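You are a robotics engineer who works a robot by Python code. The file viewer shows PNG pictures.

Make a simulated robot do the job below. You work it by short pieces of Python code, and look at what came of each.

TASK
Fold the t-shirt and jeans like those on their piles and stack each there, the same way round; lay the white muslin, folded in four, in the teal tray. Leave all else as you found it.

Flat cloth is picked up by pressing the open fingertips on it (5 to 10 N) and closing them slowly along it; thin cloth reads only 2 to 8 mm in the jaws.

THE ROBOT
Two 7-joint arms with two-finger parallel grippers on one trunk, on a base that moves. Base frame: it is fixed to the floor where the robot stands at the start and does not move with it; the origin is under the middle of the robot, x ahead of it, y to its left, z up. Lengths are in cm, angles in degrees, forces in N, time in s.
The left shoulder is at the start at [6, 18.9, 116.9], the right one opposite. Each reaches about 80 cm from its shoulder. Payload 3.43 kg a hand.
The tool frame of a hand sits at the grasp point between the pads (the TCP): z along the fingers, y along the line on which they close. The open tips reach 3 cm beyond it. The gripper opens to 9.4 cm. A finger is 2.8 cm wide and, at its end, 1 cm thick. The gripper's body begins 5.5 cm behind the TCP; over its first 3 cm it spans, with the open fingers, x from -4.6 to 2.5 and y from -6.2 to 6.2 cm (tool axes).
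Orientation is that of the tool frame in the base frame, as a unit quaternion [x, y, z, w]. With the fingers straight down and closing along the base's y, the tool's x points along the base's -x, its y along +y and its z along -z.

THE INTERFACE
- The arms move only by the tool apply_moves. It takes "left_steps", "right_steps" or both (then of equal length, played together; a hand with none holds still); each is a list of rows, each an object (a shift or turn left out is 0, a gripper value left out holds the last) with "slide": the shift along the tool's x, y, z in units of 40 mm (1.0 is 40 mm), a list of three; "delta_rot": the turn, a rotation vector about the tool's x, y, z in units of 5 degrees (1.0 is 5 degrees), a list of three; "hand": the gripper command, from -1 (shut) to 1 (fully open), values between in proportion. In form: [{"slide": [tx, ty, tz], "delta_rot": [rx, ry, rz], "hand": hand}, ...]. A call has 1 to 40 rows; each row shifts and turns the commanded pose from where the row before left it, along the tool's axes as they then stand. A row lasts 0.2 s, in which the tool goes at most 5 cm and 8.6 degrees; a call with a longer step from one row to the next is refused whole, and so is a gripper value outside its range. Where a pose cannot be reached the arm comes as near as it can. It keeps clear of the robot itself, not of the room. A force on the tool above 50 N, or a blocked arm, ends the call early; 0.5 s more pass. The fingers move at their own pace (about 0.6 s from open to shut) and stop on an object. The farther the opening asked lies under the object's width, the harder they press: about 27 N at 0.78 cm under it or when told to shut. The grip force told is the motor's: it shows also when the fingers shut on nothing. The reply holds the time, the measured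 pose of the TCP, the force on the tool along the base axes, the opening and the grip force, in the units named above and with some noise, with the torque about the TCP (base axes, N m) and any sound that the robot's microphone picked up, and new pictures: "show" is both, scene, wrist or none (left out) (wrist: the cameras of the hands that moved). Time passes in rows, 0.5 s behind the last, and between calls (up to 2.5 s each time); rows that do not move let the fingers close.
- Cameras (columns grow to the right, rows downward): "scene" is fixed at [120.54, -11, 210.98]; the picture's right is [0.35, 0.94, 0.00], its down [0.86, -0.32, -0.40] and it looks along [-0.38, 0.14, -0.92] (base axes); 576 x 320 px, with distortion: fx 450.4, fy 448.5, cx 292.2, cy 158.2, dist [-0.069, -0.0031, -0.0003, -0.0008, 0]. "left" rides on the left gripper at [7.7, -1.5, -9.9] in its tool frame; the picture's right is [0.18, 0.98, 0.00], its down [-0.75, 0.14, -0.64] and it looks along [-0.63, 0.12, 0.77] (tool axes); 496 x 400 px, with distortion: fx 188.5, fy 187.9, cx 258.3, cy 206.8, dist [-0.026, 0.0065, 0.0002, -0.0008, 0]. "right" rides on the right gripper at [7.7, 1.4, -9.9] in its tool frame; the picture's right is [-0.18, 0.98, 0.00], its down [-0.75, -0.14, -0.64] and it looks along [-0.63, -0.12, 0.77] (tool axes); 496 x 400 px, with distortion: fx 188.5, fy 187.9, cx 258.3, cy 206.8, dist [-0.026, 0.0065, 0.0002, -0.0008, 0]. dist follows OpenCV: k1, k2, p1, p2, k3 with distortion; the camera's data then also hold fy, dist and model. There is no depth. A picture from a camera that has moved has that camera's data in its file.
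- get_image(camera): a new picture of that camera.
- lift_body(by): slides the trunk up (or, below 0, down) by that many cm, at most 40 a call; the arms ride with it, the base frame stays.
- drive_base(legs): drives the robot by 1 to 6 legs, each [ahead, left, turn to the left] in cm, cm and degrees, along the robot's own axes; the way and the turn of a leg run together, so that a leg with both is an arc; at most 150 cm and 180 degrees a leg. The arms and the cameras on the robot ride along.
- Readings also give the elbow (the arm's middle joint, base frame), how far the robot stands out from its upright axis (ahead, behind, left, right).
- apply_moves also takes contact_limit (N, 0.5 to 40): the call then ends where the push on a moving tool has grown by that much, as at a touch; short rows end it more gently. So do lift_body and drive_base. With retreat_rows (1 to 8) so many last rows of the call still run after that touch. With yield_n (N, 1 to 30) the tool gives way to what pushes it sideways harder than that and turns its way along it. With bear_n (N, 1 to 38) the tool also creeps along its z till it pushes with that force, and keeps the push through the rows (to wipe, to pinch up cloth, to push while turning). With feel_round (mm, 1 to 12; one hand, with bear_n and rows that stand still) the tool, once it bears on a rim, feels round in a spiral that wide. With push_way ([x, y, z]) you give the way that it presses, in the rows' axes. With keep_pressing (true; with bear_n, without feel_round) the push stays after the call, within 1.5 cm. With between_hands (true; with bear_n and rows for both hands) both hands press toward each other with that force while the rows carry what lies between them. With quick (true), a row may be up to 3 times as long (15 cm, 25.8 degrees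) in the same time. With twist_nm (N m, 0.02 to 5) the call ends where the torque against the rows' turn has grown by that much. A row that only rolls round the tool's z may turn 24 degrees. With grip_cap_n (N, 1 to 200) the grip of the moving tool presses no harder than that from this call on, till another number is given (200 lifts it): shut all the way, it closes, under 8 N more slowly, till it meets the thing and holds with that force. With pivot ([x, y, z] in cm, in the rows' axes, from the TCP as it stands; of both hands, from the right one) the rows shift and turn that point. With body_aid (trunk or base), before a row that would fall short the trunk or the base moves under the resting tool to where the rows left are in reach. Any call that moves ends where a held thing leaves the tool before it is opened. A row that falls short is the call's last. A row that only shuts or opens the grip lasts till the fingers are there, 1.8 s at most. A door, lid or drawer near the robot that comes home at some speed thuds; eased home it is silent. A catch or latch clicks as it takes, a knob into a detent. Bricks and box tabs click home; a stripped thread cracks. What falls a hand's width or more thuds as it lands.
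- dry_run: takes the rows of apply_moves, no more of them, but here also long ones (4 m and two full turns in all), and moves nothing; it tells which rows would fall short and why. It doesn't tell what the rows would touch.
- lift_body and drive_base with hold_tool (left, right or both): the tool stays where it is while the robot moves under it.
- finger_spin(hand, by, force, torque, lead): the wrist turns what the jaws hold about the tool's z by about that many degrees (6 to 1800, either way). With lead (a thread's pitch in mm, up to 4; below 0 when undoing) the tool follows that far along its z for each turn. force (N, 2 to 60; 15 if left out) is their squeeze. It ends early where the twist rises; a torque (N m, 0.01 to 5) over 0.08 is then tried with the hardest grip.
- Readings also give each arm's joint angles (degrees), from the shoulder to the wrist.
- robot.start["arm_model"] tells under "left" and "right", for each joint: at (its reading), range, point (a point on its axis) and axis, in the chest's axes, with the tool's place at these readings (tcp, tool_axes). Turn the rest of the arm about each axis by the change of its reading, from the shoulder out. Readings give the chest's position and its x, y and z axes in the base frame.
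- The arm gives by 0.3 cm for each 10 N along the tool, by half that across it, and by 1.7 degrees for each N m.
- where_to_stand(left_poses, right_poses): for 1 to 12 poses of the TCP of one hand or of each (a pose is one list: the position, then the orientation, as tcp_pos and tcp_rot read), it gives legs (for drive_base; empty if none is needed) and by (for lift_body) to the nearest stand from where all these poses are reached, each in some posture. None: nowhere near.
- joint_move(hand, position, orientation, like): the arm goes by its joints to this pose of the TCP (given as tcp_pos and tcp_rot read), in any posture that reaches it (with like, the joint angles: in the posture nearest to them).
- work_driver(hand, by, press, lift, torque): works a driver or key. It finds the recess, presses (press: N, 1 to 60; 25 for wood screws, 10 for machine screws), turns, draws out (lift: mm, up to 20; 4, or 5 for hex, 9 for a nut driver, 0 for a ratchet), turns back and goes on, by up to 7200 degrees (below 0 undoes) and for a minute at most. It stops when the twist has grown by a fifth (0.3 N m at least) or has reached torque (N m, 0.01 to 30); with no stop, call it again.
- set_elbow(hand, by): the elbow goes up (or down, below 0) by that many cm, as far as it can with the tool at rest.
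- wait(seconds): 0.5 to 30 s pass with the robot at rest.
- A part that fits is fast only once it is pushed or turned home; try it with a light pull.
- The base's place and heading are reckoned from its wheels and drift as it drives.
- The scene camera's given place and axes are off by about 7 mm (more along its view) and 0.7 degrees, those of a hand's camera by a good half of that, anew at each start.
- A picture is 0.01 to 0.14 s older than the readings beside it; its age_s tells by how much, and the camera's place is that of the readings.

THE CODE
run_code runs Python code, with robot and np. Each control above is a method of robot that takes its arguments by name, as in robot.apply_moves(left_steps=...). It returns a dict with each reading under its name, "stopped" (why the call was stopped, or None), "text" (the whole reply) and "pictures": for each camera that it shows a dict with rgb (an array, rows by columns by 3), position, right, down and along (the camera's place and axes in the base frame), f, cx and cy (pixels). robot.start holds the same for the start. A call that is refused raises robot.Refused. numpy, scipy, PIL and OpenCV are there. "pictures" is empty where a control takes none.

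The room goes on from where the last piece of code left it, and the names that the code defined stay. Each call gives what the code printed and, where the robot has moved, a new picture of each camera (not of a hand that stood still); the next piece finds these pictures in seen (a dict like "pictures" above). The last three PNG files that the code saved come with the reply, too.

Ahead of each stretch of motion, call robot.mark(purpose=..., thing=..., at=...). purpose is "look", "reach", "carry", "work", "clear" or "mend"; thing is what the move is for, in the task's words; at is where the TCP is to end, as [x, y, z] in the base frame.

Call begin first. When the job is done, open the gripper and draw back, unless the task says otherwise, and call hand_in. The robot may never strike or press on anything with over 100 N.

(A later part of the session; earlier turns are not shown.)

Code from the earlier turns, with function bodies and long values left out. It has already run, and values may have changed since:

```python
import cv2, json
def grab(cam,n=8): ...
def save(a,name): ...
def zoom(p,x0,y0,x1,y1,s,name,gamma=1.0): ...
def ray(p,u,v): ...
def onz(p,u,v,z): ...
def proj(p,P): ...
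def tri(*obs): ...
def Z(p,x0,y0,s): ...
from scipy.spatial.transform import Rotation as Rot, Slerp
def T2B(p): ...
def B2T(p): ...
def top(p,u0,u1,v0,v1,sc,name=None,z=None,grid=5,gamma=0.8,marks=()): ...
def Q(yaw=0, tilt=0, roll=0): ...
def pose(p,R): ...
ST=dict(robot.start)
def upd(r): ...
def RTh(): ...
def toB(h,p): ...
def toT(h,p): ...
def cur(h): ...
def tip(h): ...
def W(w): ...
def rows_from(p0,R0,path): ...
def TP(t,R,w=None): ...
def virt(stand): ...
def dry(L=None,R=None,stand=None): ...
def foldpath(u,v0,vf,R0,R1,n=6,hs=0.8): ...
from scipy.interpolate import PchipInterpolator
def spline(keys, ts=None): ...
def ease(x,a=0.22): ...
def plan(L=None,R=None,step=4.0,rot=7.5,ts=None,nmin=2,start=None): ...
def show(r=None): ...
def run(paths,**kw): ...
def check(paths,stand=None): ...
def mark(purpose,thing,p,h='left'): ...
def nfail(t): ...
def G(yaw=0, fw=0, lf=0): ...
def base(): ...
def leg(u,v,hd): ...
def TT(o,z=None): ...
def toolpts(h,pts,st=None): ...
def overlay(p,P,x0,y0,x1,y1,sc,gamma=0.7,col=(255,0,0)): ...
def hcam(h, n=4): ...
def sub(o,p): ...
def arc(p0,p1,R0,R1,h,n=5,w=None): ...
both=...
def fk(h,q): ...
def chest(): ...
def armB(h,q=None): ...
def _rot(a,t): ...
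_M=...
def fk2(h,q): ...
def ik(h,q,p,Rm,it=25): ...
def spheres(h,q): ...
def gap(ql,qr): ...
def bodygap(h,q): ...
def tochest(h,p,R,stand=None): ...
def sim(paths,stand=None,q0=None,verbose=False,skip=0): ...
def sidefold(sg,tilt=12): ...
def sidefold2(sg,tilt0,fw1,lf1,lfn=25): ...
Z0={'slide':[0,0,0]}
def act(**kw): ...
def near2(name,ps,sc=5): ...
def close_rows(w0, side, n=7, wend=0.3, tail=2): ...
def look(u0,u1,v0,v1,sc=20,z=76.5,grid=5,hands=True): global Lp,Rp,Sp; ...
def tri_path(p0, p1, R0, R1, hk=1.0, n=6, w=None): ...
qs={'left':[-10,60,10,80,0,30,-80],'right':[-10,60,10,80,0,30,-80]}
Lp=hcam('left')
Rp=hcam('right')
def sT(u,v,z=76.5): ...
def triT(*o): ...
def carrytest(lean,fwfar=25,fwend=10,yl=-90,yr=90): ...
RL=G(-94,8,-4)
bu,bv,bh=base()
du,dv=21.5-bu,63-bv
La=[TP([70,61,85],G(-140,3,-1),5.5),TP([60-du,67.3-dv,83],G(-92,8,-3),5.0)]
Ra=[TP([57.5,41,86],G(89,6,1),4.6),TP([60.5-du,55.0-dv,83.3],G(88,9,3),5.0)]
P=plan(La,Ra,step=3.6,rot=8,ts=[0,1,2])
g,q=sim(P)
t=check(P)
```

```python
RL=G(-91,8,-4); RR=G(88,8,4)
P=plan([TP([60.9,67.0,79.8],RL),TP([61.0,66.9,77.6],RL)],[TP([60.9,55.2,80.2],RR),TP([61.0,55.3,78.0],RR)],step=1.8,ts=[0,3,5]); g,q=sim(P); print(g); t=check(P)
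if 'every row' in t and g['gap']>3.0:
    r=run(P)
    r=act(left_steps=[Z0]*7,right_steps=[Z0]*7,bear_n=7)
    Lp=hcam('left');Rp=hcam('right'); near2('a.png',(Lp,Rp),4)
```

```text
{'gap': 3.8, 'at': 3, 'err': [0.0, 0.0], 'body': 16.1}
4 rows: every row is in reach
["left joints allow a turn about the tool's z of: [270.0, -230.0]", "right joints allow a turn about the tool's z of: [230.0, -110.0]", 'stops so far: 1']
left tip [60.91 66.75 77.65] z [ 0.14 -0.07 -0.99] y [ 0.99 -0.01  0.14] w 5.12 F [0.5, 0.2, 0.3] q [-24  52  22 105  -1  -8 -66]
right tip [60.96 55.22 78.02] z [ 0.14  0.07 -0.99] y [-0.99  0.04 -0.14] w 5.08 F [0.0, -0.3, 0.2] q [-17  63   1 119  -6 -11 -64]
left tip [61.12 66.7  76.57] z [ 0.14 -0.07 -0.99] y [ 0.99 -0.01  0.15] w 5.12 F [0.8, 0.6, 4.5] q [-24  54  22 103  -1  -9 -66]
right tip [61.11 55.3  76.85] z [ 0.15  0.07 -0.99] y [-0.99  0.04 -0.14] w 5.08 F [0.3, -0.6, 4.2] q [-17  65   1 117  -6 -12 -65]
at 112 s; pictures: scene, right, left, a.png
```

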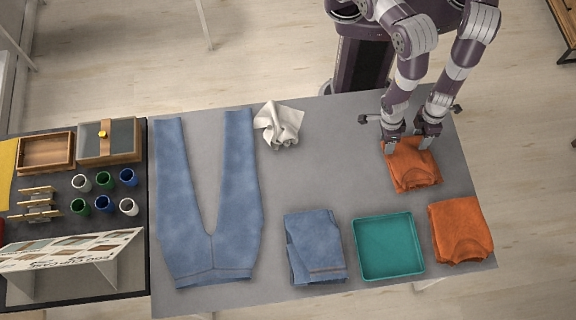

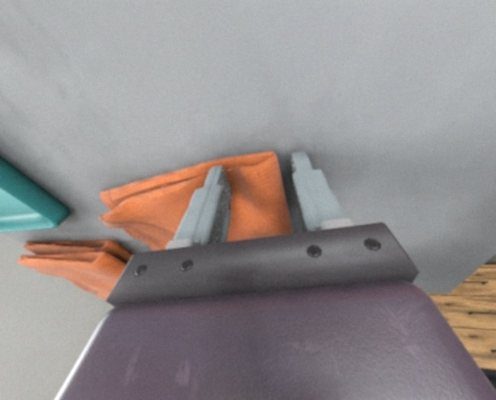

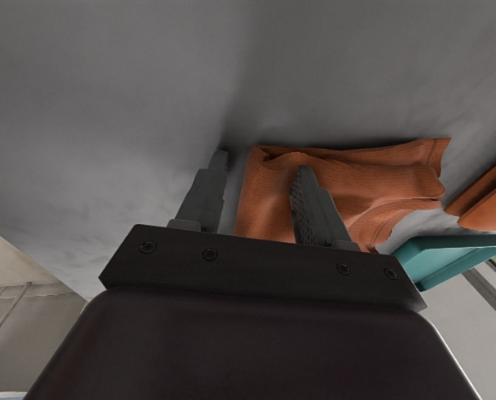

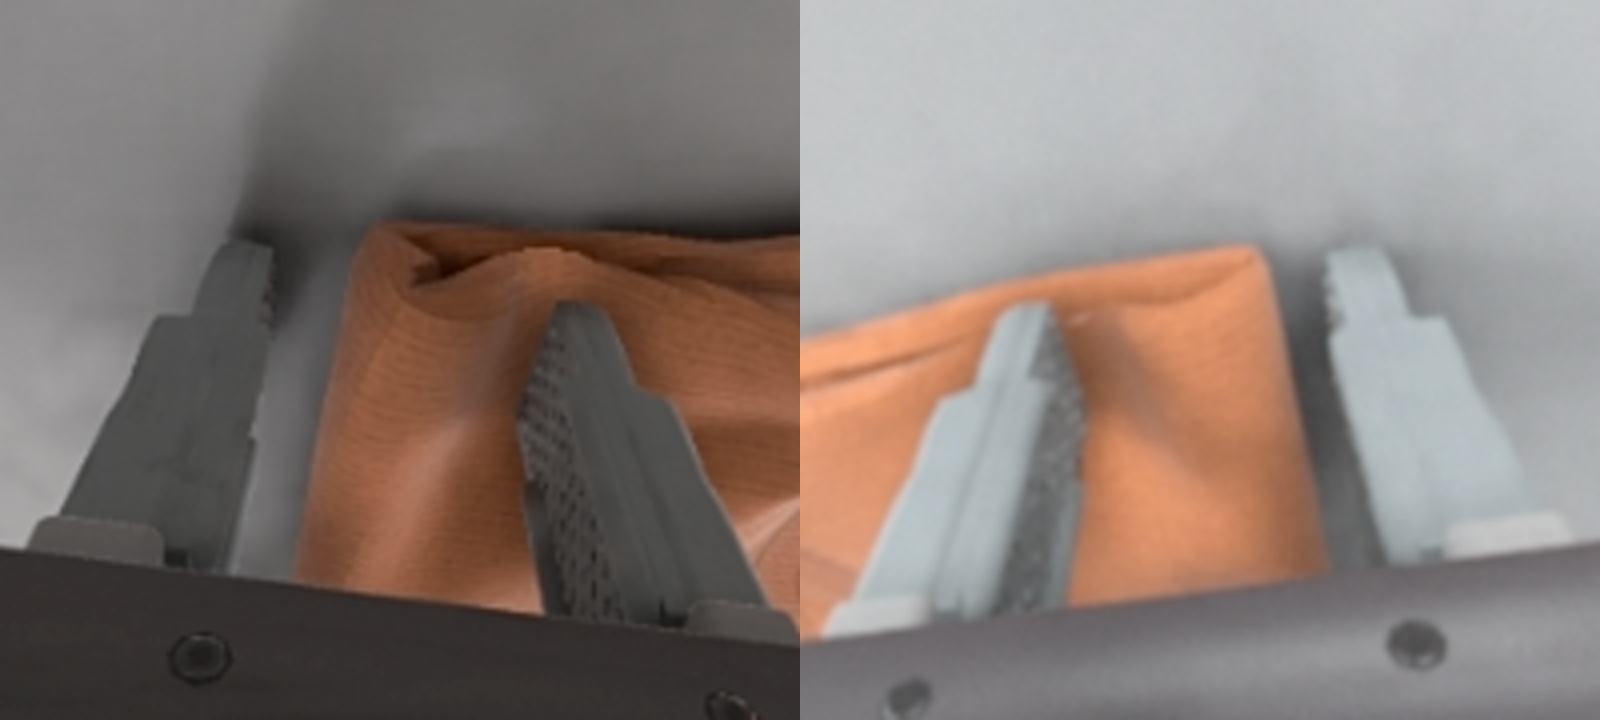

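```python
mark('carry','t-shirt',TP([87,76.8,80.5],RL)[0])
r=act(left_steps=[Z0]+close_rows(5.1,1,n=11,wend=0.9),right_steps=[Z0]+close_rows(5.1,-1,n=11,wend=0.9),bear_n=7)
Lp=hcam('left');Rp=hcam('right'); near2('a.png',(Lp,Rp),4)
```

```text
left tip [63.18 66.59 76.73] z [ 0.14 -0.07 -0.99] y [ 0.99 -0.01  0.14] w 0.82 F [-1.1, -1.5, 6.6] q [-23  56  20 100  -6  -5 -62]
right tip [63.13 55.27 77.03] z [ 0.14  0.08 -0.99] y [-0.99  0.04 -0.14] w 0.89 F [-1.6, 1.1, 6.7] q [-16  66  -1 114 -14  -8 -59]
at 115 s; pictures: scene, right, left, a.png
```

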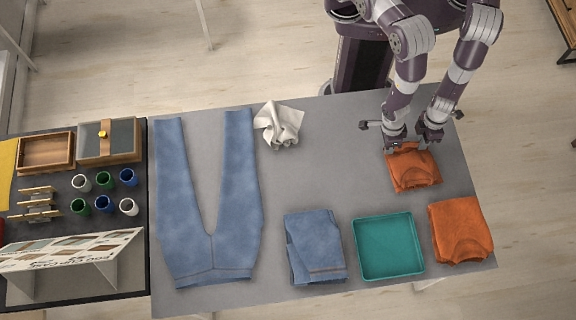

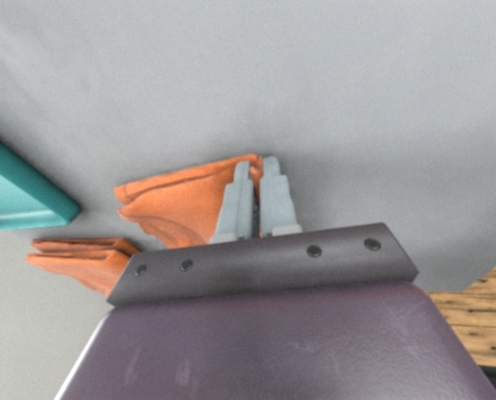

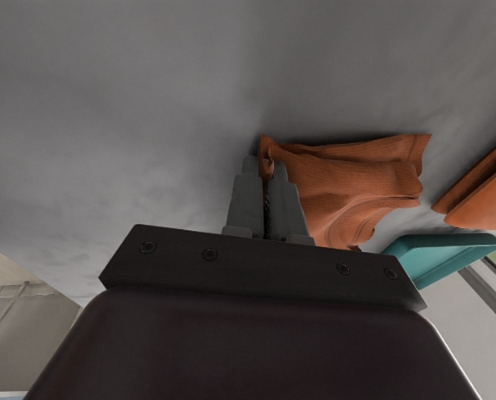

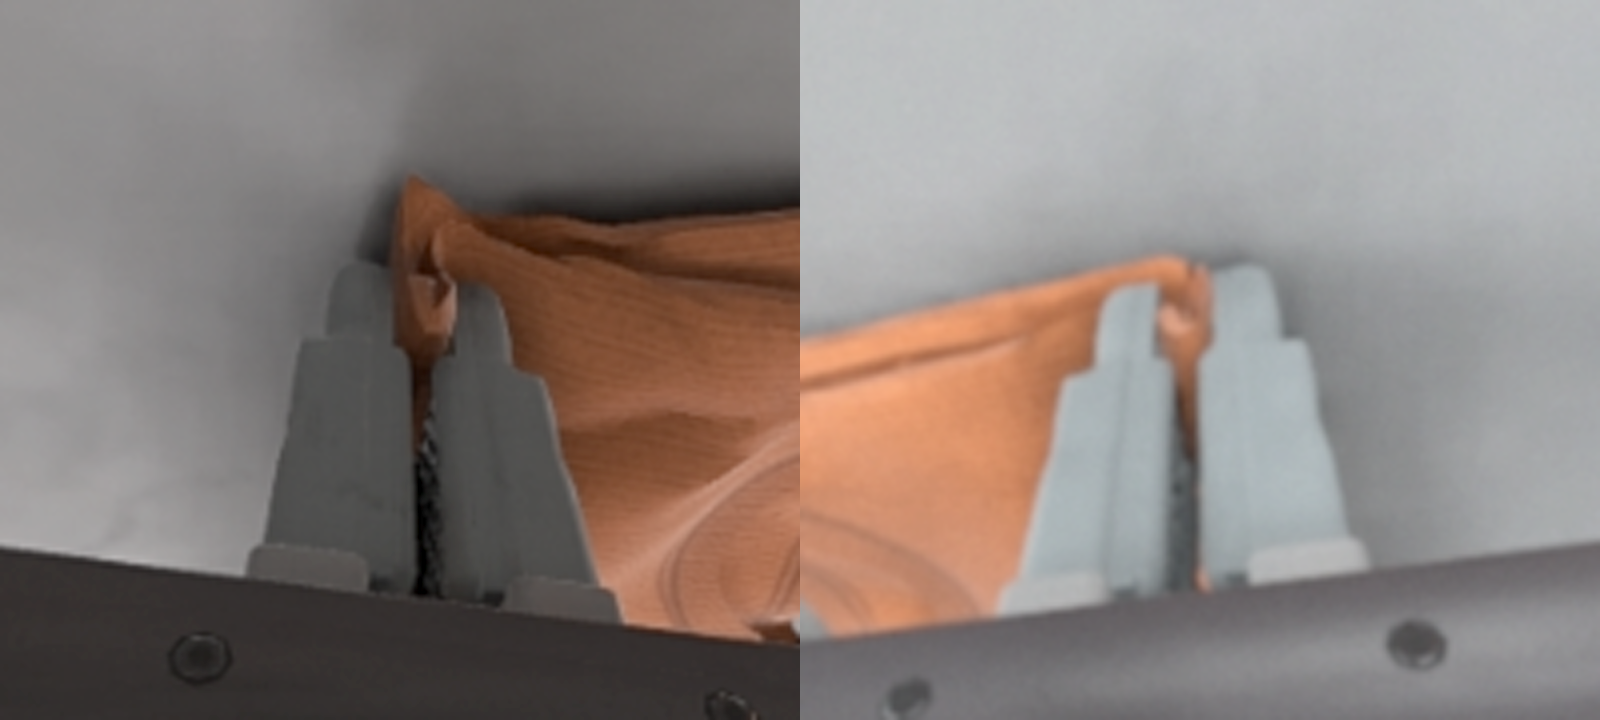

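```python
Sp=grab('scene'); top(Sp,54,86,46,80,26,'s.png',z=77,grid=2)
save(np.hstack([top(p,56,84,48,76,24,z=z,grid=2) for p,z in((Lp,76.6),(Rp,77.0))]),'b.png')
zoom(Lp,225,115,345,235,9,'c.png',0.55)
```

```text
at 115 s; pictures: s.png, b.png, c.png
```

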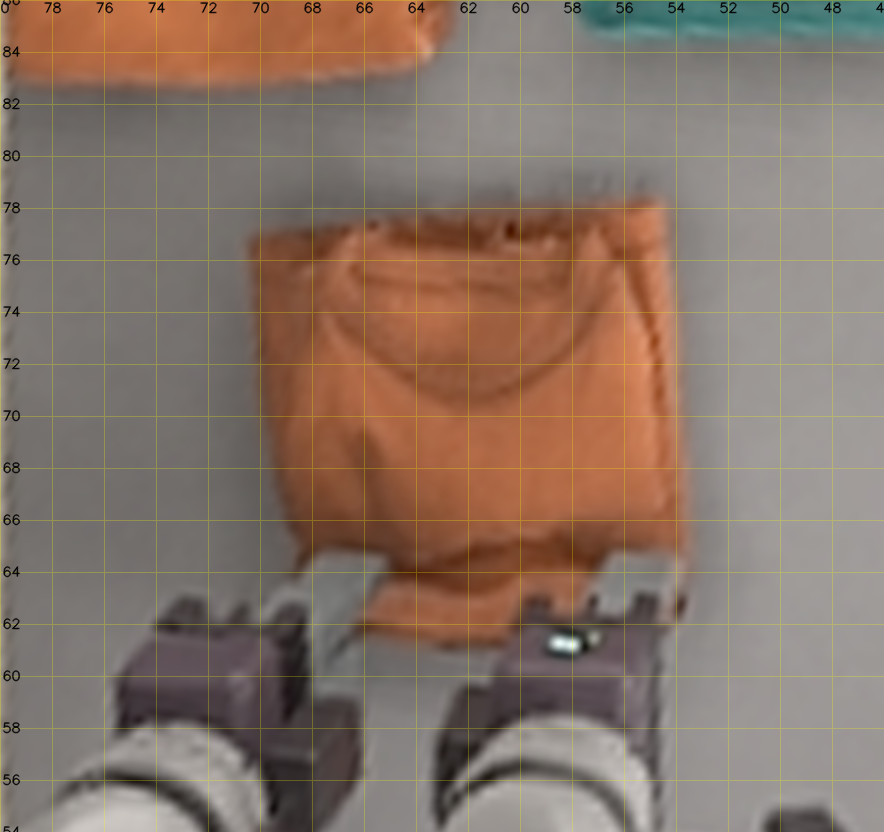

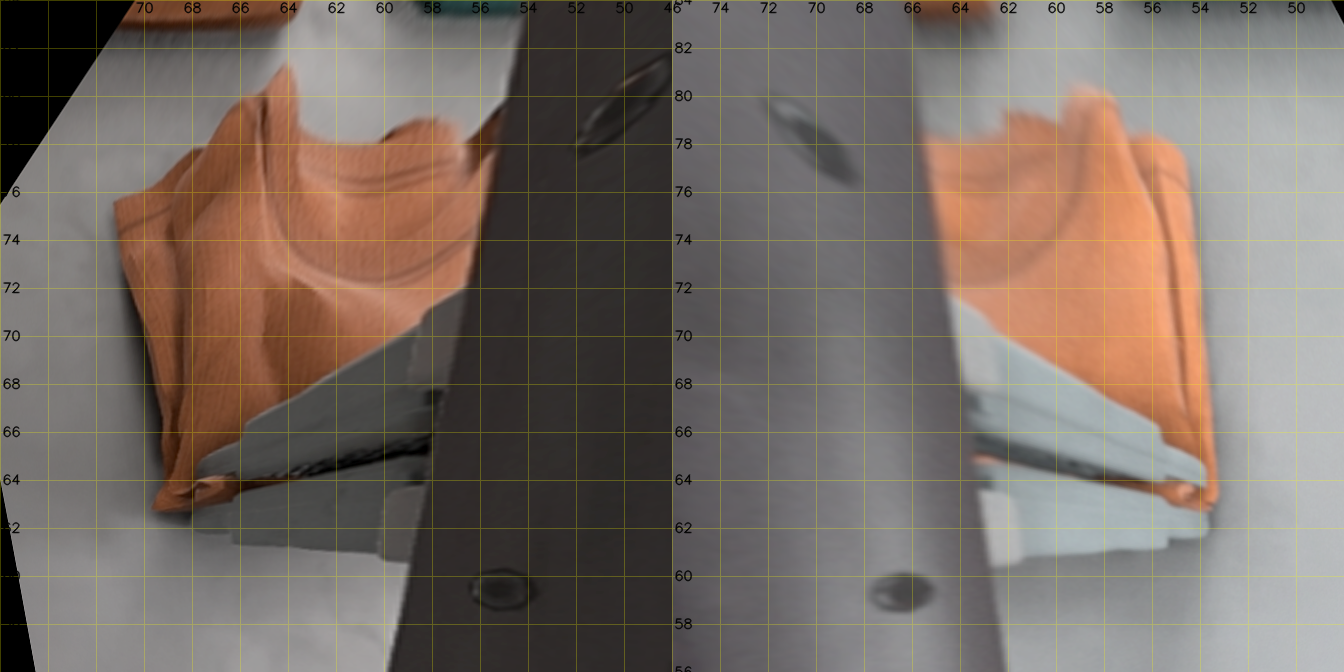

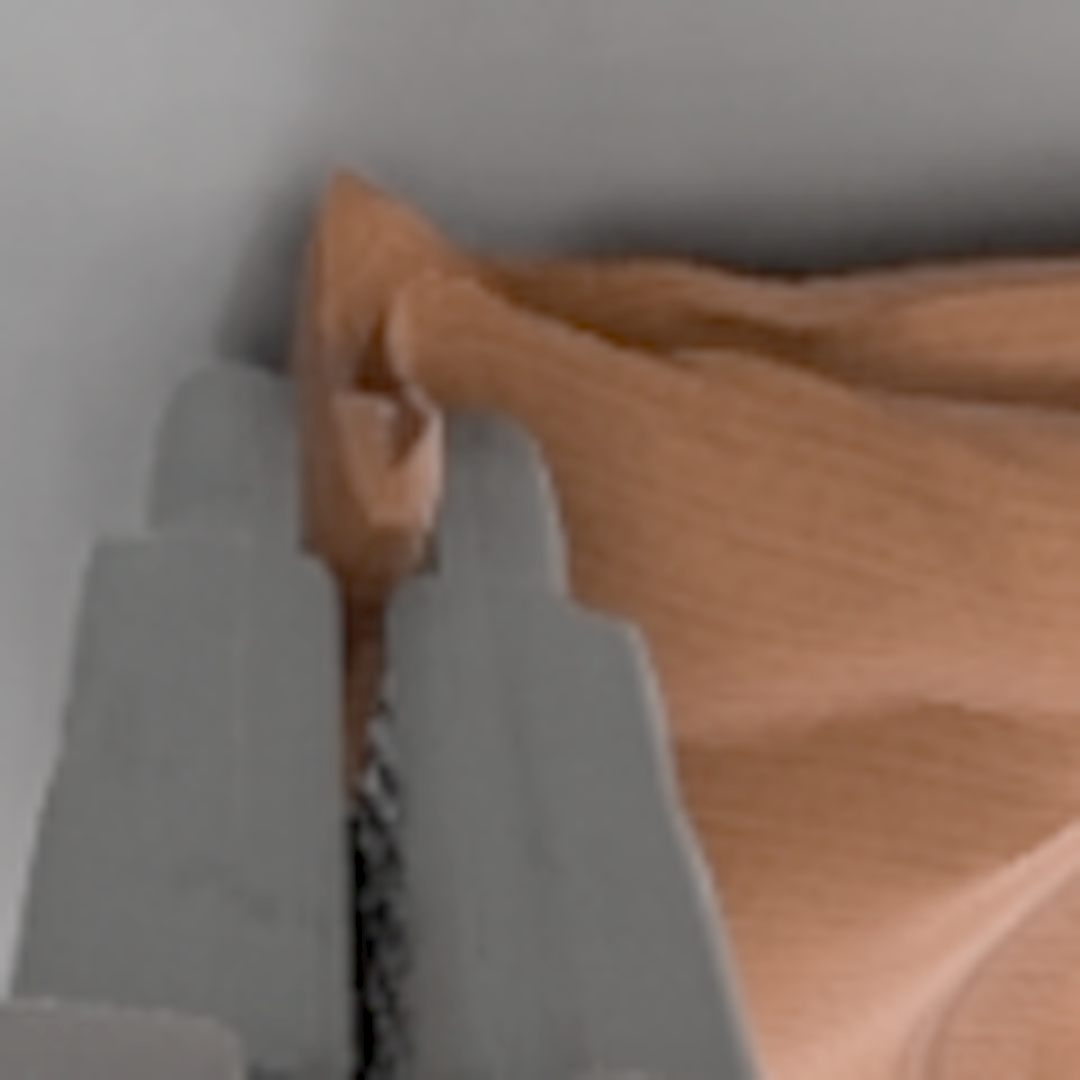

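```python
def HL(fw,lean=-4,yaw=-90): return G(yaw,fw,lean)
def HR(fw,lean=4,yaw=90): return G(yaw,fw,lean)
La=[TP([66,66.9,81.5],HL(9)),TP([71,68.3,89],HL(12)),TP([77,71,94.5],HL(17)),TP([87,75,96],HL(27,-3)),TP([96,76.45,95.8],HL(38,-2))]
Ra=[TP([66,55.5,81.8],HR(9)),TP([71,56.9,89.3],HR(12,5)),TP([77,59.6,94.8],HR(17,6)),TP([87,63.6,96.3],HR(27,9)),TP([96,65.05,96.1],HR(38,13))]
P=plan(La,Ra,step=2.8,rot=6); g,q=sim(P); print(g,q); t=check(P)
Lb=[TP([97,76.45,93],HL(38,-2)),TP([93,76.45,86.5],HL(32,-2)),TP([88,76.45,80.7],HL(28,-2))]; Rb=[TP([97,65.05,93.3],HR(38,13)),TP([93,65.05,86.8],HR(32,12)),TP([88,65.05,81],HR(28,10))]
print(sim({'left':Lb,'right':Rb},q0=q)); print(dry(P['left']+Lb,P['right']+Rb))
```

```text
{'gap': 3.6, 'at': 2, 'err': [0.0, 1.8], 'body': 18.9} {'left': array([ -4.55422565,  77.22330747, -23.57615541,  72.45055584,
        -3.75505054,  15.94454244, -81.98004744]), 'right': array([ -15.04955413,   77.76313773,  -11.3918932 ,   53.25731495,
       -162.        ,  -19.40166935,   88.87463779])}
21 rows: left hand would fall short: row 6, 7, 8, 9, 10, 12, 15 (row 6: joint 5 at its end (1 is at the shoulder); short by 1.1 cm and 0.0 degrees; another posture of the arm reaches the last pose; with body_aid the robot looks for a place from which the rows are in reach)
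right hand would fall short: row 7, 8, 9, 10, 11, 13 (row 7: joint 5 at its end (1 is at the shoulder); short by 1.8 cm and 1.0 degrees; another posture of the arm reaches the last pose; with body_aid the robot looks for a place from which the rows are in reach)
({'gap': 4.8, 'at': 2, 'err': [0.0, 1.7], 'body': 31.5}, {'left': array([ -4.95630532,  84.21194433, -17.55535227,  79.61430086,
        -4.12798431,   5.73644308, -80.84811368]), 'right': array([ -17.74197518,   87.0374326 ,  -12.32917648,   63.43174142,
       -162.        ,  -11.43048127,   90.19357255])})
left hand would fall short: row 6, 7, 8, 9, 10, 11, 12, 13, 14, 15, 16, 17, 18, 19, 20, 21, 22, 23, 24 (row 6: joint 5 at its end (1 is at the shoulder); short by 1.1 cm and 0.0 degrees; another posture of the arm reaches the last pose; with body_aid the robot looks for a place from which the rows are in reach)
right hand would fall short: row 7, 8, 9, 10, 11, 12, 13, 14, 15, 16, 17, 18, 19, 20, 21, 22, 23, 24 (row 7: joint 5 at its end (1 is at the shoulder); short by 1.8 cm and 1.0 degrees; another posture of the arm reaches the last pose; with body_aid the robot looks for a place from which the rows are in reach)
at 115 s; pictures: scene
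```

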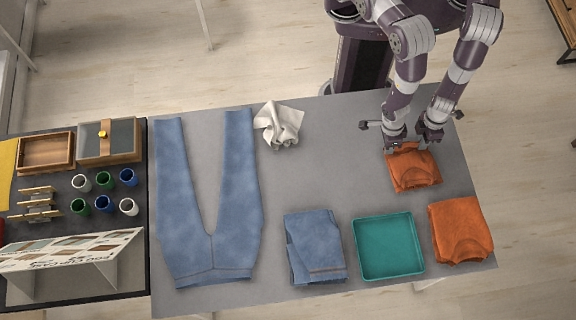

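```python
def shoulder(h,stand=None):
    if stand is not None:
        return np.array([stand[0],stand[1],116.8+stand[3]])+Rot.from_euler('z',stand[2],degrees=True).apply([5.9,18.9 if h=='left' else -18.9,0])
    c,Rc=chest(); return toT(h,c+Rc.apply(_M[h][0][1]))
def IP(h,t,yaw,tilt,w=None,stand=None,lat=0):
    d=np.array(t,float)-shoulder(h,stand); a=np.arctan2(d[1],d[0])
    R=Rot.from_rotvec(lat*np.array([np.cos(a),np.sin(a),0]),degrees=True)*Rot.from_rotvec(tilt*np.array([np.sin(a),-np.cos(a),0]),degrees=True)*Q(yaw)
    return TP(t,R,w)
def ipcur(h):
    t=tip(h); R=cur(h)[1]; d=t-shoulder(h); a=np.arctan2(d[1],d[0]); z=R.apply([0,0,1])
    lat=np.degrees(np.arcsin(z@[-np.sin(a),np.cos(a),0])); tilt=np.degrees(np.arctan2(z@[np.cos(a),np.sin(a),0],-z[2]))
    x=(IP(h,t,0,tilt,lat=lat)[1].inv()*R).as_rotvec(); return np.r_[t,-np.degrees(x[2]),tilt,lat]
def planip(L=None,R=None,step=3.5,rot=7.5,ts=None,nmin=2,start=None,stand=None):
    # keys: (u,v,z of the fingertips, yaw, tilt in the arm's plane, sideways lean, opening or None)
    fs={}
    for h,k in(('left',L),('right',R)):
        if not k: continue
        c=np.array(start[h][:6],float) if start else ipcur(h); c[3]+=360*np.round((k[0][3]-c[3])/360)
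        K=np.array([c]+[x[:6] for x in k],float); ws=[x[6] if len(x)>6 else None for x in k]
        ws=None if ws[0] is None else [ST[h+'_width']]+ws
        fs[h]=[K,ws]
    if ts is None:
        ts=np.r_[0,np.cumsum(np.max([np.maximum(np.linalg.norm(np.diff(K[:,:3],axis=0),axis=1),0.45*np.linalg.norm(np.diff(K[:,3:],axis=0),axis=1)) for K,_ in fs.values()],0)+0.05)]
    ts=np.array(ts,float)/ts[-1]
    def ev(h,s):
        K,ws=fs[h]; x=PchipInterpolator(ts,K)(s); return IP(h,x[:3],x[3],x[4],None if ws is None else float(np.interp(s,ts,ws)),stand,x[5])
    for n in range(nmin,200):
        out={h:[ev(h,ease(i/n)) for i in range(n+1)] for h in fs}
        if all(np.linalg.norm(a[0]-b[0])<=step and np.degrees((a[1].inv()*b[1]).magnitude())<=rot for o in out.values() for a,b in zip(o,o[1:])): break
    return {h:o[1:] for h,o in out.items()}
print(ipcur('left').round(1),ipcur('right').round(1))
La=[(65.5,66.8,80.8,-90,9,0),(71,68.3,89,-90,14,0),(77,71,94.3,-90,22,0),(87,75,95.5,-90,34,0),(95,76.45,95,-90,45,0)]
Ra=[(65.5,55.4,81.1,90,9,0),(71,56.9,89.3,90,14,0),(77,59.6,94.6,90,22,0),(87,63.6,95.8,90,35,0),(95,65.05,95.3,90,47,0)]
P=planip(La,Ra,step=2.8,rot=6); g,q=sim(P,verbose=True); print(g); t=check(P)
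Lb=[(95.5,76.45,92,-90,46,0),(92.5,76.45,86,-90,46,0),(88,76.45,80.7,-90,48,0)]; Rb=[(95.5,65.05,92.3,90,48,0),(92.5,65.05,86.3,90,49,0),(88,65.05,81,90,52,0)]
Pb=planip(Lb,Rb,step=2.5,start={'left':La[-1],'right':Ra[-1]})
print(sim(Pb,q0=q,verbose=True)[0]); print(dry(P['left']+Pb['left'],P['right']+Pb['right']))
```

```text
[ 63.2  66.6  76.7 -91.    9.1  -0.5] [63.1 55.3 77.  88.3  9.1  1.8]
0 3.5 [0. 0.] 18.9 [-22.  56.  19. 100.  -7.  -4. -62.] [-16.  66.  -1. 113. -14.  -7. -59.]
1 3.4 [0. 0.] 19.2 [-22.  55.  19. 100.  -7.  -3. -61.] [-16.  65.  -2. 113. -13.  -6. -60.]
2 3.3 [0. 0.] 19.5 [-22.  54.  18. 101.  -8.  -1. -60.] [-16.  63.  -2. 113. -11.  -3. -63.]
3 3.2 [0. 0.] 20.2 [-21.  54.  12. 104.  -2.   2. -66.] [-16.  61.  -3. 113. -11.   1. -63.]
4 3.2 [0. 0.] 20.9 [-20.  51.  10. 104.  -0.   5. -69.] [-16.  60.  -7. 114.  -2.   4. -72.]
5 3.4 [0. 0.] 21.5 [-19.  49.   9. 104.   0.   7. -71.] [-16.  57.  -8. 113.  -0.   7. -74.]
6 3.5 [0. 0.] 22.2 [-18.  47.   8. 105.   0.   8. -72.] [-16.  56. -10. 113.  -0.   9. -74.]
7 3.7 [0. 0.] 23.0 [-16.  45.   6. 104.   0.  10. -74.] [-16.  54. -11. 111.  -0.  11. -74.]
8 3.8 [0. 0.] 23.9 [-15.  44.   5. 104.   0.  10. -75.] [-17.  53. -12. 110.  -0.  12. -73.]
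9 4.0 [0. 0.] 24.7 [-13.  43.   4. 103.   0.  10. -77.] [-17.  53. -14. 107.  -0.  13. -73.]
10 4.2 [0. 0.] 25.5 [-12.  43.   4. 101.   0.   9. -78.] [-17.  55. -14. 104.  -0.  13. -73.]
11 4.3 [0. 0.] 26.4 [-10.  45.   3.  99.   0.   8. -80.] [-18.  57. -15. 100.  -0.  12. -72.]
12 4.5 [0. 0.] 27.4 [ -8.  47.   2.  96.   0.   7. -82.] [-18.  60. -16.  96.  -0.  12. -72.]
13 4.6 [0. 0.] 28.4 [ -7.  49.   2.  92.   0.   6. -83.] [-18.  63. -17.  91.  -0.  11. -72.]
14 4.7 [0. 0.] 29.3 [ -6.  52.   1.  88.   0.   4. -84.] [-18.  66. -17.  86.  -0.  10. -72.]
15 4.8 [0. 0.] 30.3 [ -5.  56.   0.  84.   0.   2. -85.] [-18.  70. -18.  80.  -0.   8. -72.]
16 4.9 [0. 0.] 31.0 [ -5.  59.  -0.  80.   0.   1. -85.] [-18.  74. -18.  75.  -0.   7. -72.]
17 5.0 [0. 0.] 31.6 [ -4.  61.  -1.  77.   0.  -0. -85.] [-17.  76. -18.  71.  -0.   6. -73.]
18 5.0 [0. 0.] 32.0 [ -4.  63.  -1.  75.  -0.  -1. -85.] [-17.  78. -19.  69.  -0.   5. -73.]
19 5.0 [0. 0.] 32.1 [ -4.  64.  -1.  74.  -0.  -1. -85.] [-17.  79. -19.  68.  -0.   5. -73.]
{'gap': 3.2, 'at': 3, 'err': [0.0, 0.0], 'body': 18.9}
20 rows: every row is in reach
0 5.0 [0. 0.] 32.1 [ -4.  65.  -1.  73.  -0.  -2. -85.] [-17.  80. -19.  67.  -0.   5. -73.]
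1 5.0 [0. 0.] 32.2 [ -4.  67.  -1.  72.  -0.  -4. -85.] [-17.  82. -18.  65.  -0.   3. -73.]
2 5.1 [0. 0.] 32.1 [ -4.  70.  -0.  71.  -0.  -6. -85.] [-17.  85. -17.  64.  -0.   0. -73.]
3 5.1 [0. 0.] 31.4 [ -4.  70.   1.  72.  -0. -10. -85.] [-17.  85. -16.  67.  -0.  -5. -73.]
4 5.2 [0. 0.] 30.6 [ -4.  71.   3.  74.  -0. -14. -85.] [-18.  85. -15.  71.   0. -10. -73.]
5 5.3 [0. 0.] 29.7 [ -5.  71.   5.  76.  -0. -18. -85.] [-18.  86. -13.  73.   0. -15. -72.]
6 5.4 [0. 0.] 28.6 [ -5.  72.   7.  78.  -0. -24. -85.] [-19.  86. -12.  76.   0. -21. -72.]
7 5.5 [0. 0.] 27.7 [ -5.  72.   8.  79.  -0. -28. -85.] [-19.  86. -10.  78.   0. -26. -71.]
8 5.5 [0. 0.] 27.3 [ -5.  73.   9.  80.  -0. -29. -85.] [-19.  86. -10.  79.   0. -27. -71.]
{'gap': 5.0, 'at': 0, 'err': [0.0, 0.0], 'body': 27.3}
every row is in reach
at 115 s; pictures: scene
```

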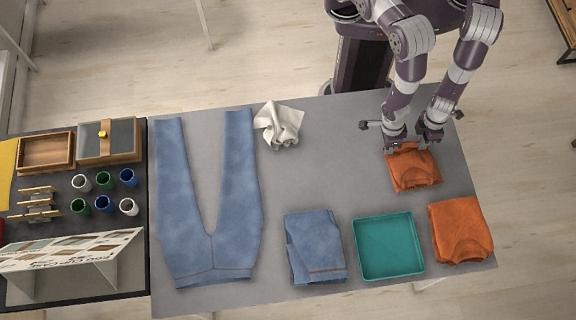

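```python
r=run(P); Sp=grab('scene'); Lp=hcam('left');Rp=hcam('right')
save((255*(np.hstack([cv2.resize(p['rgb'][:300],None,fx=2,fy=2,interpolation=cv2.INTER_CUBIC) for p in (Lp,Rp)])/255.)**.7).astype(np.uint8),'h.png')
zoom(Sp,390,150,540,290,7,'s.png',0.8)
```

```text
["left joints allow a turn about the tool's z of: [250.0, -360.0]", "right joints allow a turn about the tool's z of: [250.0, -110.0]", 'stops so far: 1']
left tip [95.09 76.54 94.7 ] z [ 0.7  -0.06 -0.71] y [0.71 0.02 0.7 ] w 0.73 F [-0.3, -0.6, 0.2] q [ -4  57  11  67  -2   0 -84]
right tip [95.17 65.01 94.98] z [ 0.69  0.21 -0.69] y [-0.71  0.09 -0.69] w 0.82 F [0.9, 0.6, 0.1] q [-17  75 -13  66  -2   5 -71]
at 120 s; pictures: scene, right, left, h.png, s.png
```

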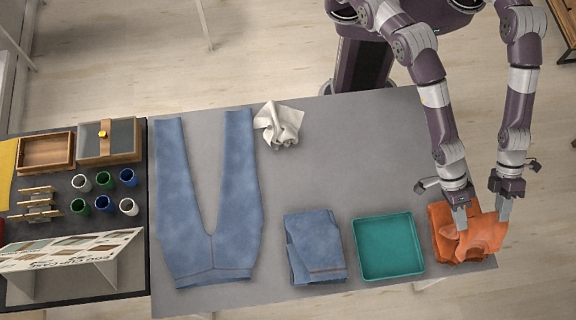

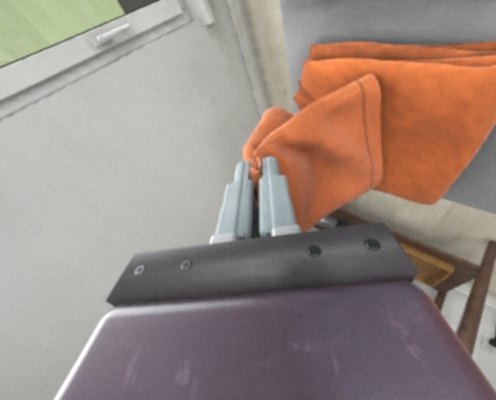

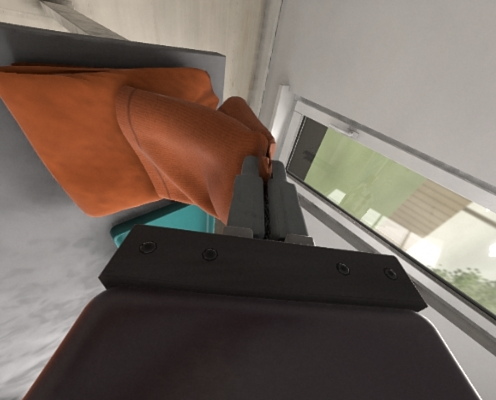

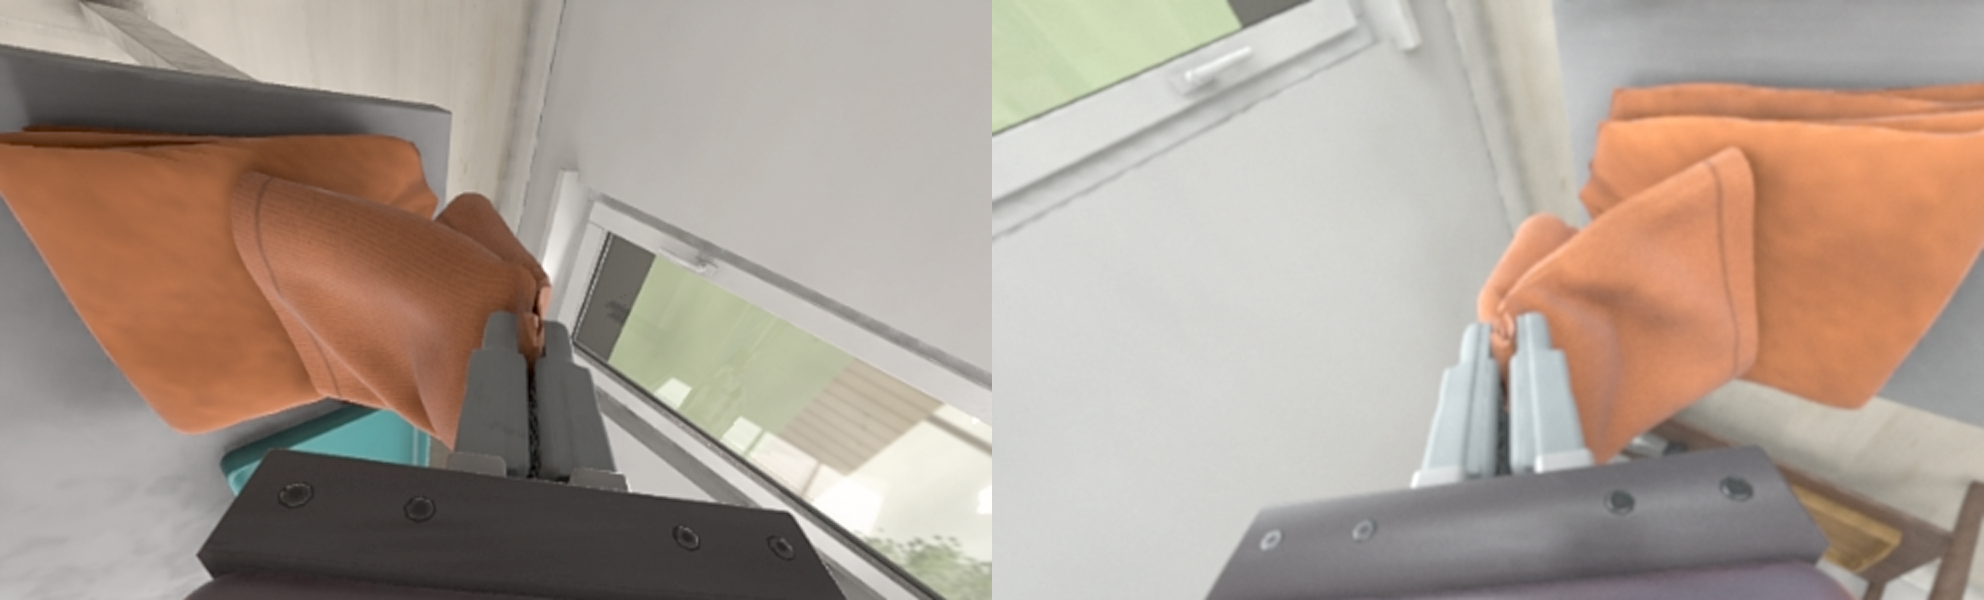

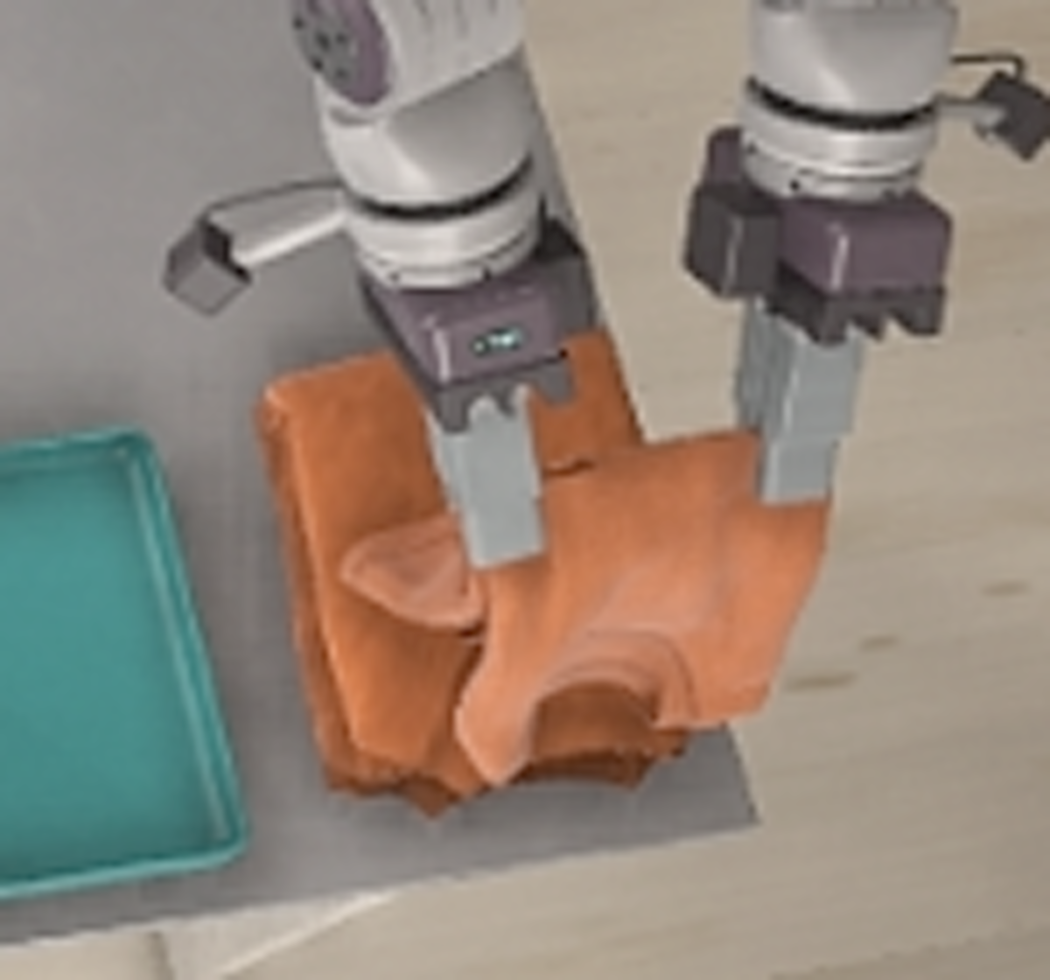

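```python
lh=Z(Lp,0,0,2); rh=Z(Rp,-496,0,2); sz=Z(Sp,390,150,7)
print('hem R',triT(rh(1738,148),sz(343,572),lh(318,392)),triT(rh(1738,148),sz(343,572)))
print('hem L',triT(lh(243,172),rh(1752,372)))
print('pile far right shoulder',triT(rh(1603,124),sz(357,748)),'near left',triT(rh(1858,405),sz(600,333)),'near right',triT(lh(185,432),sz(270,390)))
print('collar shoulder R',triT(rh(1540,215),sz(458,720)),'L',triT(lh(470,195),sz(765,710)))
print('table corner',triT(lh(450,112),sz(760,822)),TT(sz(760,822)))
```

```text
hem R (array([92.98, 63.88, 79.56]), [0.46, 0.12, 0.44]) (array([93.17, 63.57, 80.4 ]), [0.12, 0.12])
hem L (array([90.41, 78.31, 79.75]), [0.62, 0.62])
pile far right shoulder (array([100.55,  62.46,  80.1 ]), [0.27, 0.27]) near left (array([83.8 , 78.39, 79.2 ]), [0.26, 0.26]) near right (array([84.39, 63.16, 78.33]), [0.16, 0.16])
collar shoulder R (array([100.93,  64.61,  86.06]), [0.19, 0.19]) L (array([101.98,  78.33,  83.06]), [0.21, 0.21])
table corner (array([105.79,  80.91,  75.08]), [0.21, 0.21]) [105.78  80.27]
at 120 s; pictures: none, as the robot has not moved
```

```python
La=[(97,76.4,97.5,-90,52,0),(102.5,76.3,97.3,-90,62,0)]
Ra=[(97,65.0,97.8,90,54,0),(102.5,64.9,97.6,90,64,0)]
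P=planip(La,Ra,step=2.0,rot=5); g,q=sim(P); print(g,q); t=check(P)
if 'every row' in t and g['gap']>3:
    r=run(P); Sp=grab('scene'); Lp=hcam('left');Rp=hcam('right'); both(Lp,Rp,'h.png'); zoom(Sp,390,160,540,300,7,'s.png',0.8)
```

```text
{'gap': 5.1, 'at': 0, 'err': [0.0, 0.0], 'body': 31.7} {'left': array([-3.97198992e+00,  6.91000112e+01,  7.94736785e+00,  5.23942244e+01,
       -6.81846325e-02, -1.15205843e+01, -8.57541729e+01]), 'right': array([-1.55429316e+01,  8.99037369e+01, -1.53878098e+01,  4.43232882e+01,
        8.15683208e-02, -2.91792972e+00, -7.47641851e+01])}
6 rows: every row is in reach
["left joints allow a turn about the tool's z of: [80.0, -260.0]", "right joints allow a turn about the tool's z of: [260.0, -110.0]", 'stops so far: 1']
left tip [102.46  76.32  97.29] z [ 0.88 -0.07 -0.47] y [0.47 0.04 0.88] w 0.73 F [0.0, -0.3, 0.1] q [ -4  68   9  53  -1 -12 -85]
right tip [102.51  64.85  97.7 ] z [ 0.87  0.24 -0.43] y [-0.47  0.14 -0.87] w 0.82 F [0.6, 0.6, 0.1] q [-16  88 -14  46   2  -5 -77]
at 124 s; pictures: scene, right, left, h.png, s.png
```

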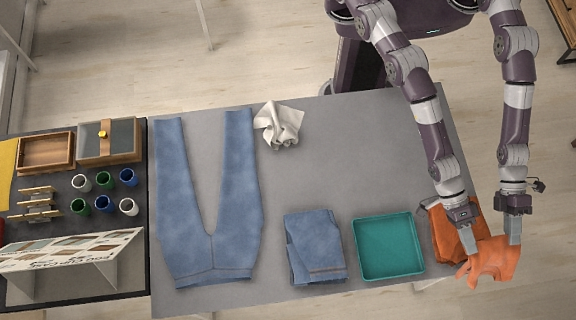

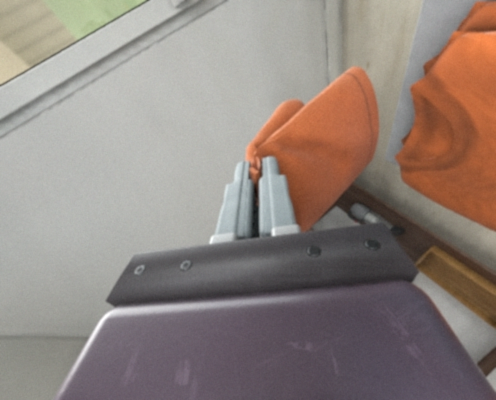

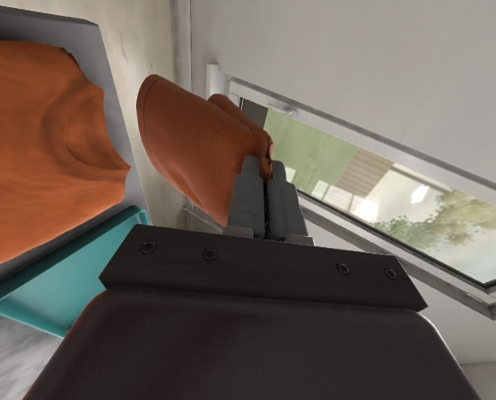

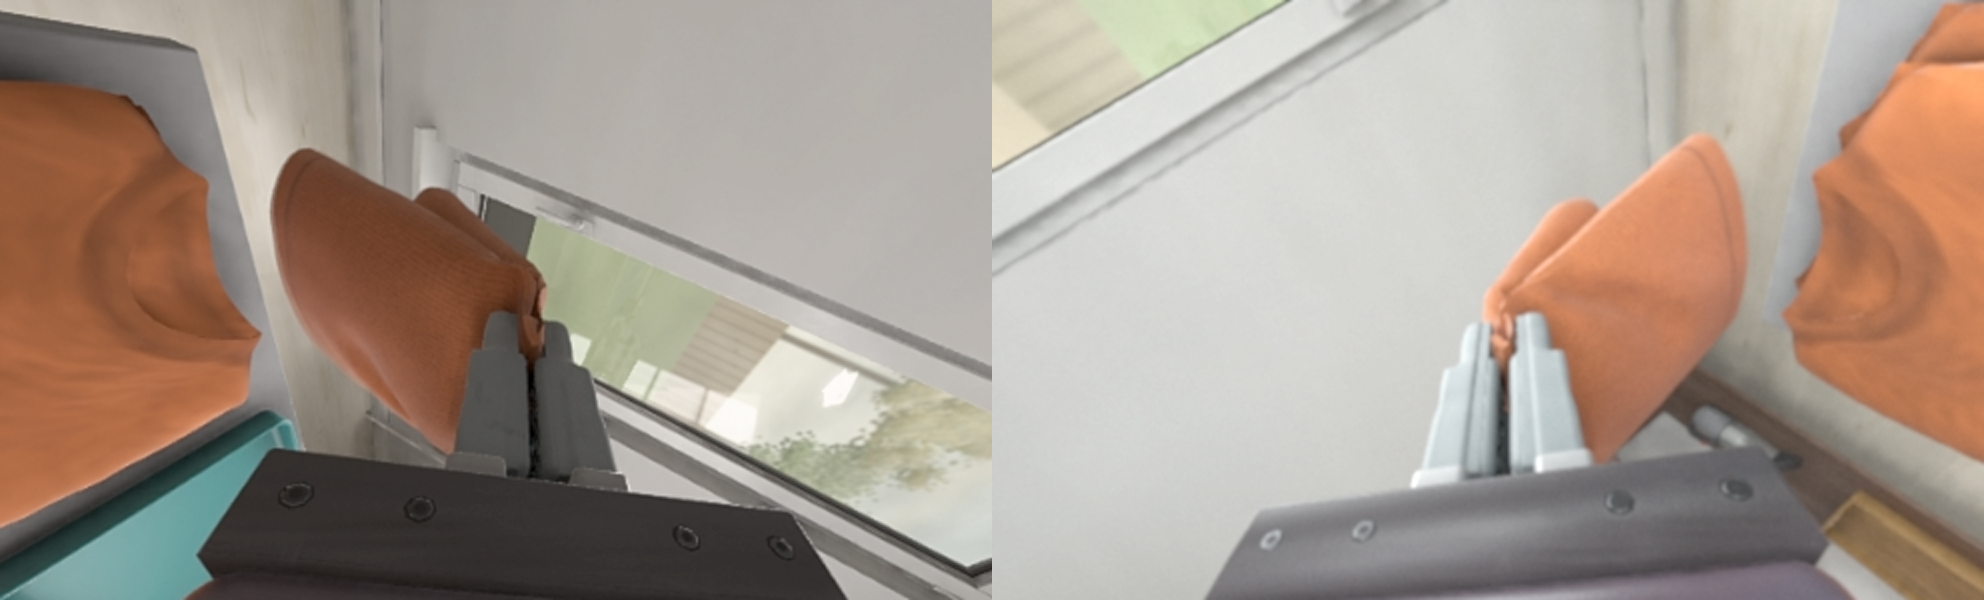

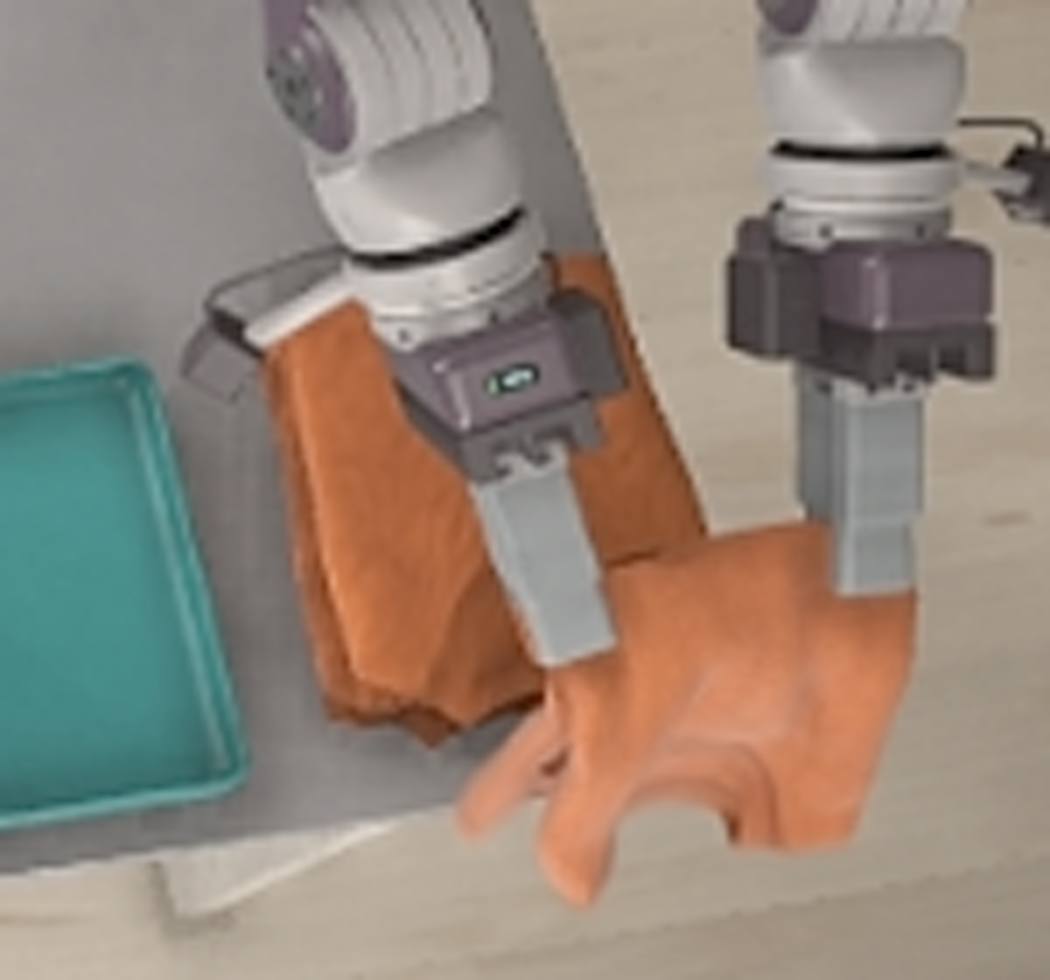

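```python
print('hem R',triT(Z(Rp,-496,0,2)(1702,135),Z(Sp,390,160,7)(468,835)))
La=[(98,76.45,94.8,-90,62,0),(94.5,76.5,91.2,-90,61,0),(91,76.5,86.6,-90,59,0),(88.3,76.5,82.3,-90,56,0)]
Ra=[(98,65.05,95.2,90,64,0),(94.5,65.1,91.6,90,63,0),(91,65.1,87.0,90,61,0),(88.4,65.1,82.7,90,58,0)]
P=planip(La,Ra,step=2.0,rot=5); g,q=sim(P); print(g); t=check(P)
if 'every row' in t and g['gap']>3:
    r=run(P); Sp=grab('scene'); Lp=hcam('left');Rp=hcam('right'); both(Lp,Rp,'h.png'); top(Sp,76,108,54,86,28,'s.png',z=81,grid=2)
```

```text
hem R (array([107.76,  64.47,  82.28]), [0.21, 0.21])
{'gap': 5.5, 'at': 0, 'err': [0.0, 0.0], 'body': 25.6}
14 rows: every row is in reach
["left joints allow a turn about the tool's z of: [80.0, -250.0]", "right joints allow a turn about the tool's z of: [240.0, -100.0]", 'stops so far: 1']
left tip [88.39 76.46 82.33] z [ 0.83 -0.07 -0.56] y [0.56 0.04 0.83] w 0.73 F [-0.1, 0.0, 0.0] q [ -5  66  22  75   1 -40 -86]
right tip [88.32 65.19 82.66] z [ 0.8   0.27 -0.53] y [-0.58  0.15 -0.8 ] w 0.82 F [0.6, 0.4, 0.1] q [-19  79   4  75   0 -36 -71]
at 128 s; pictures: scene, right, left, h.png, s.png
```

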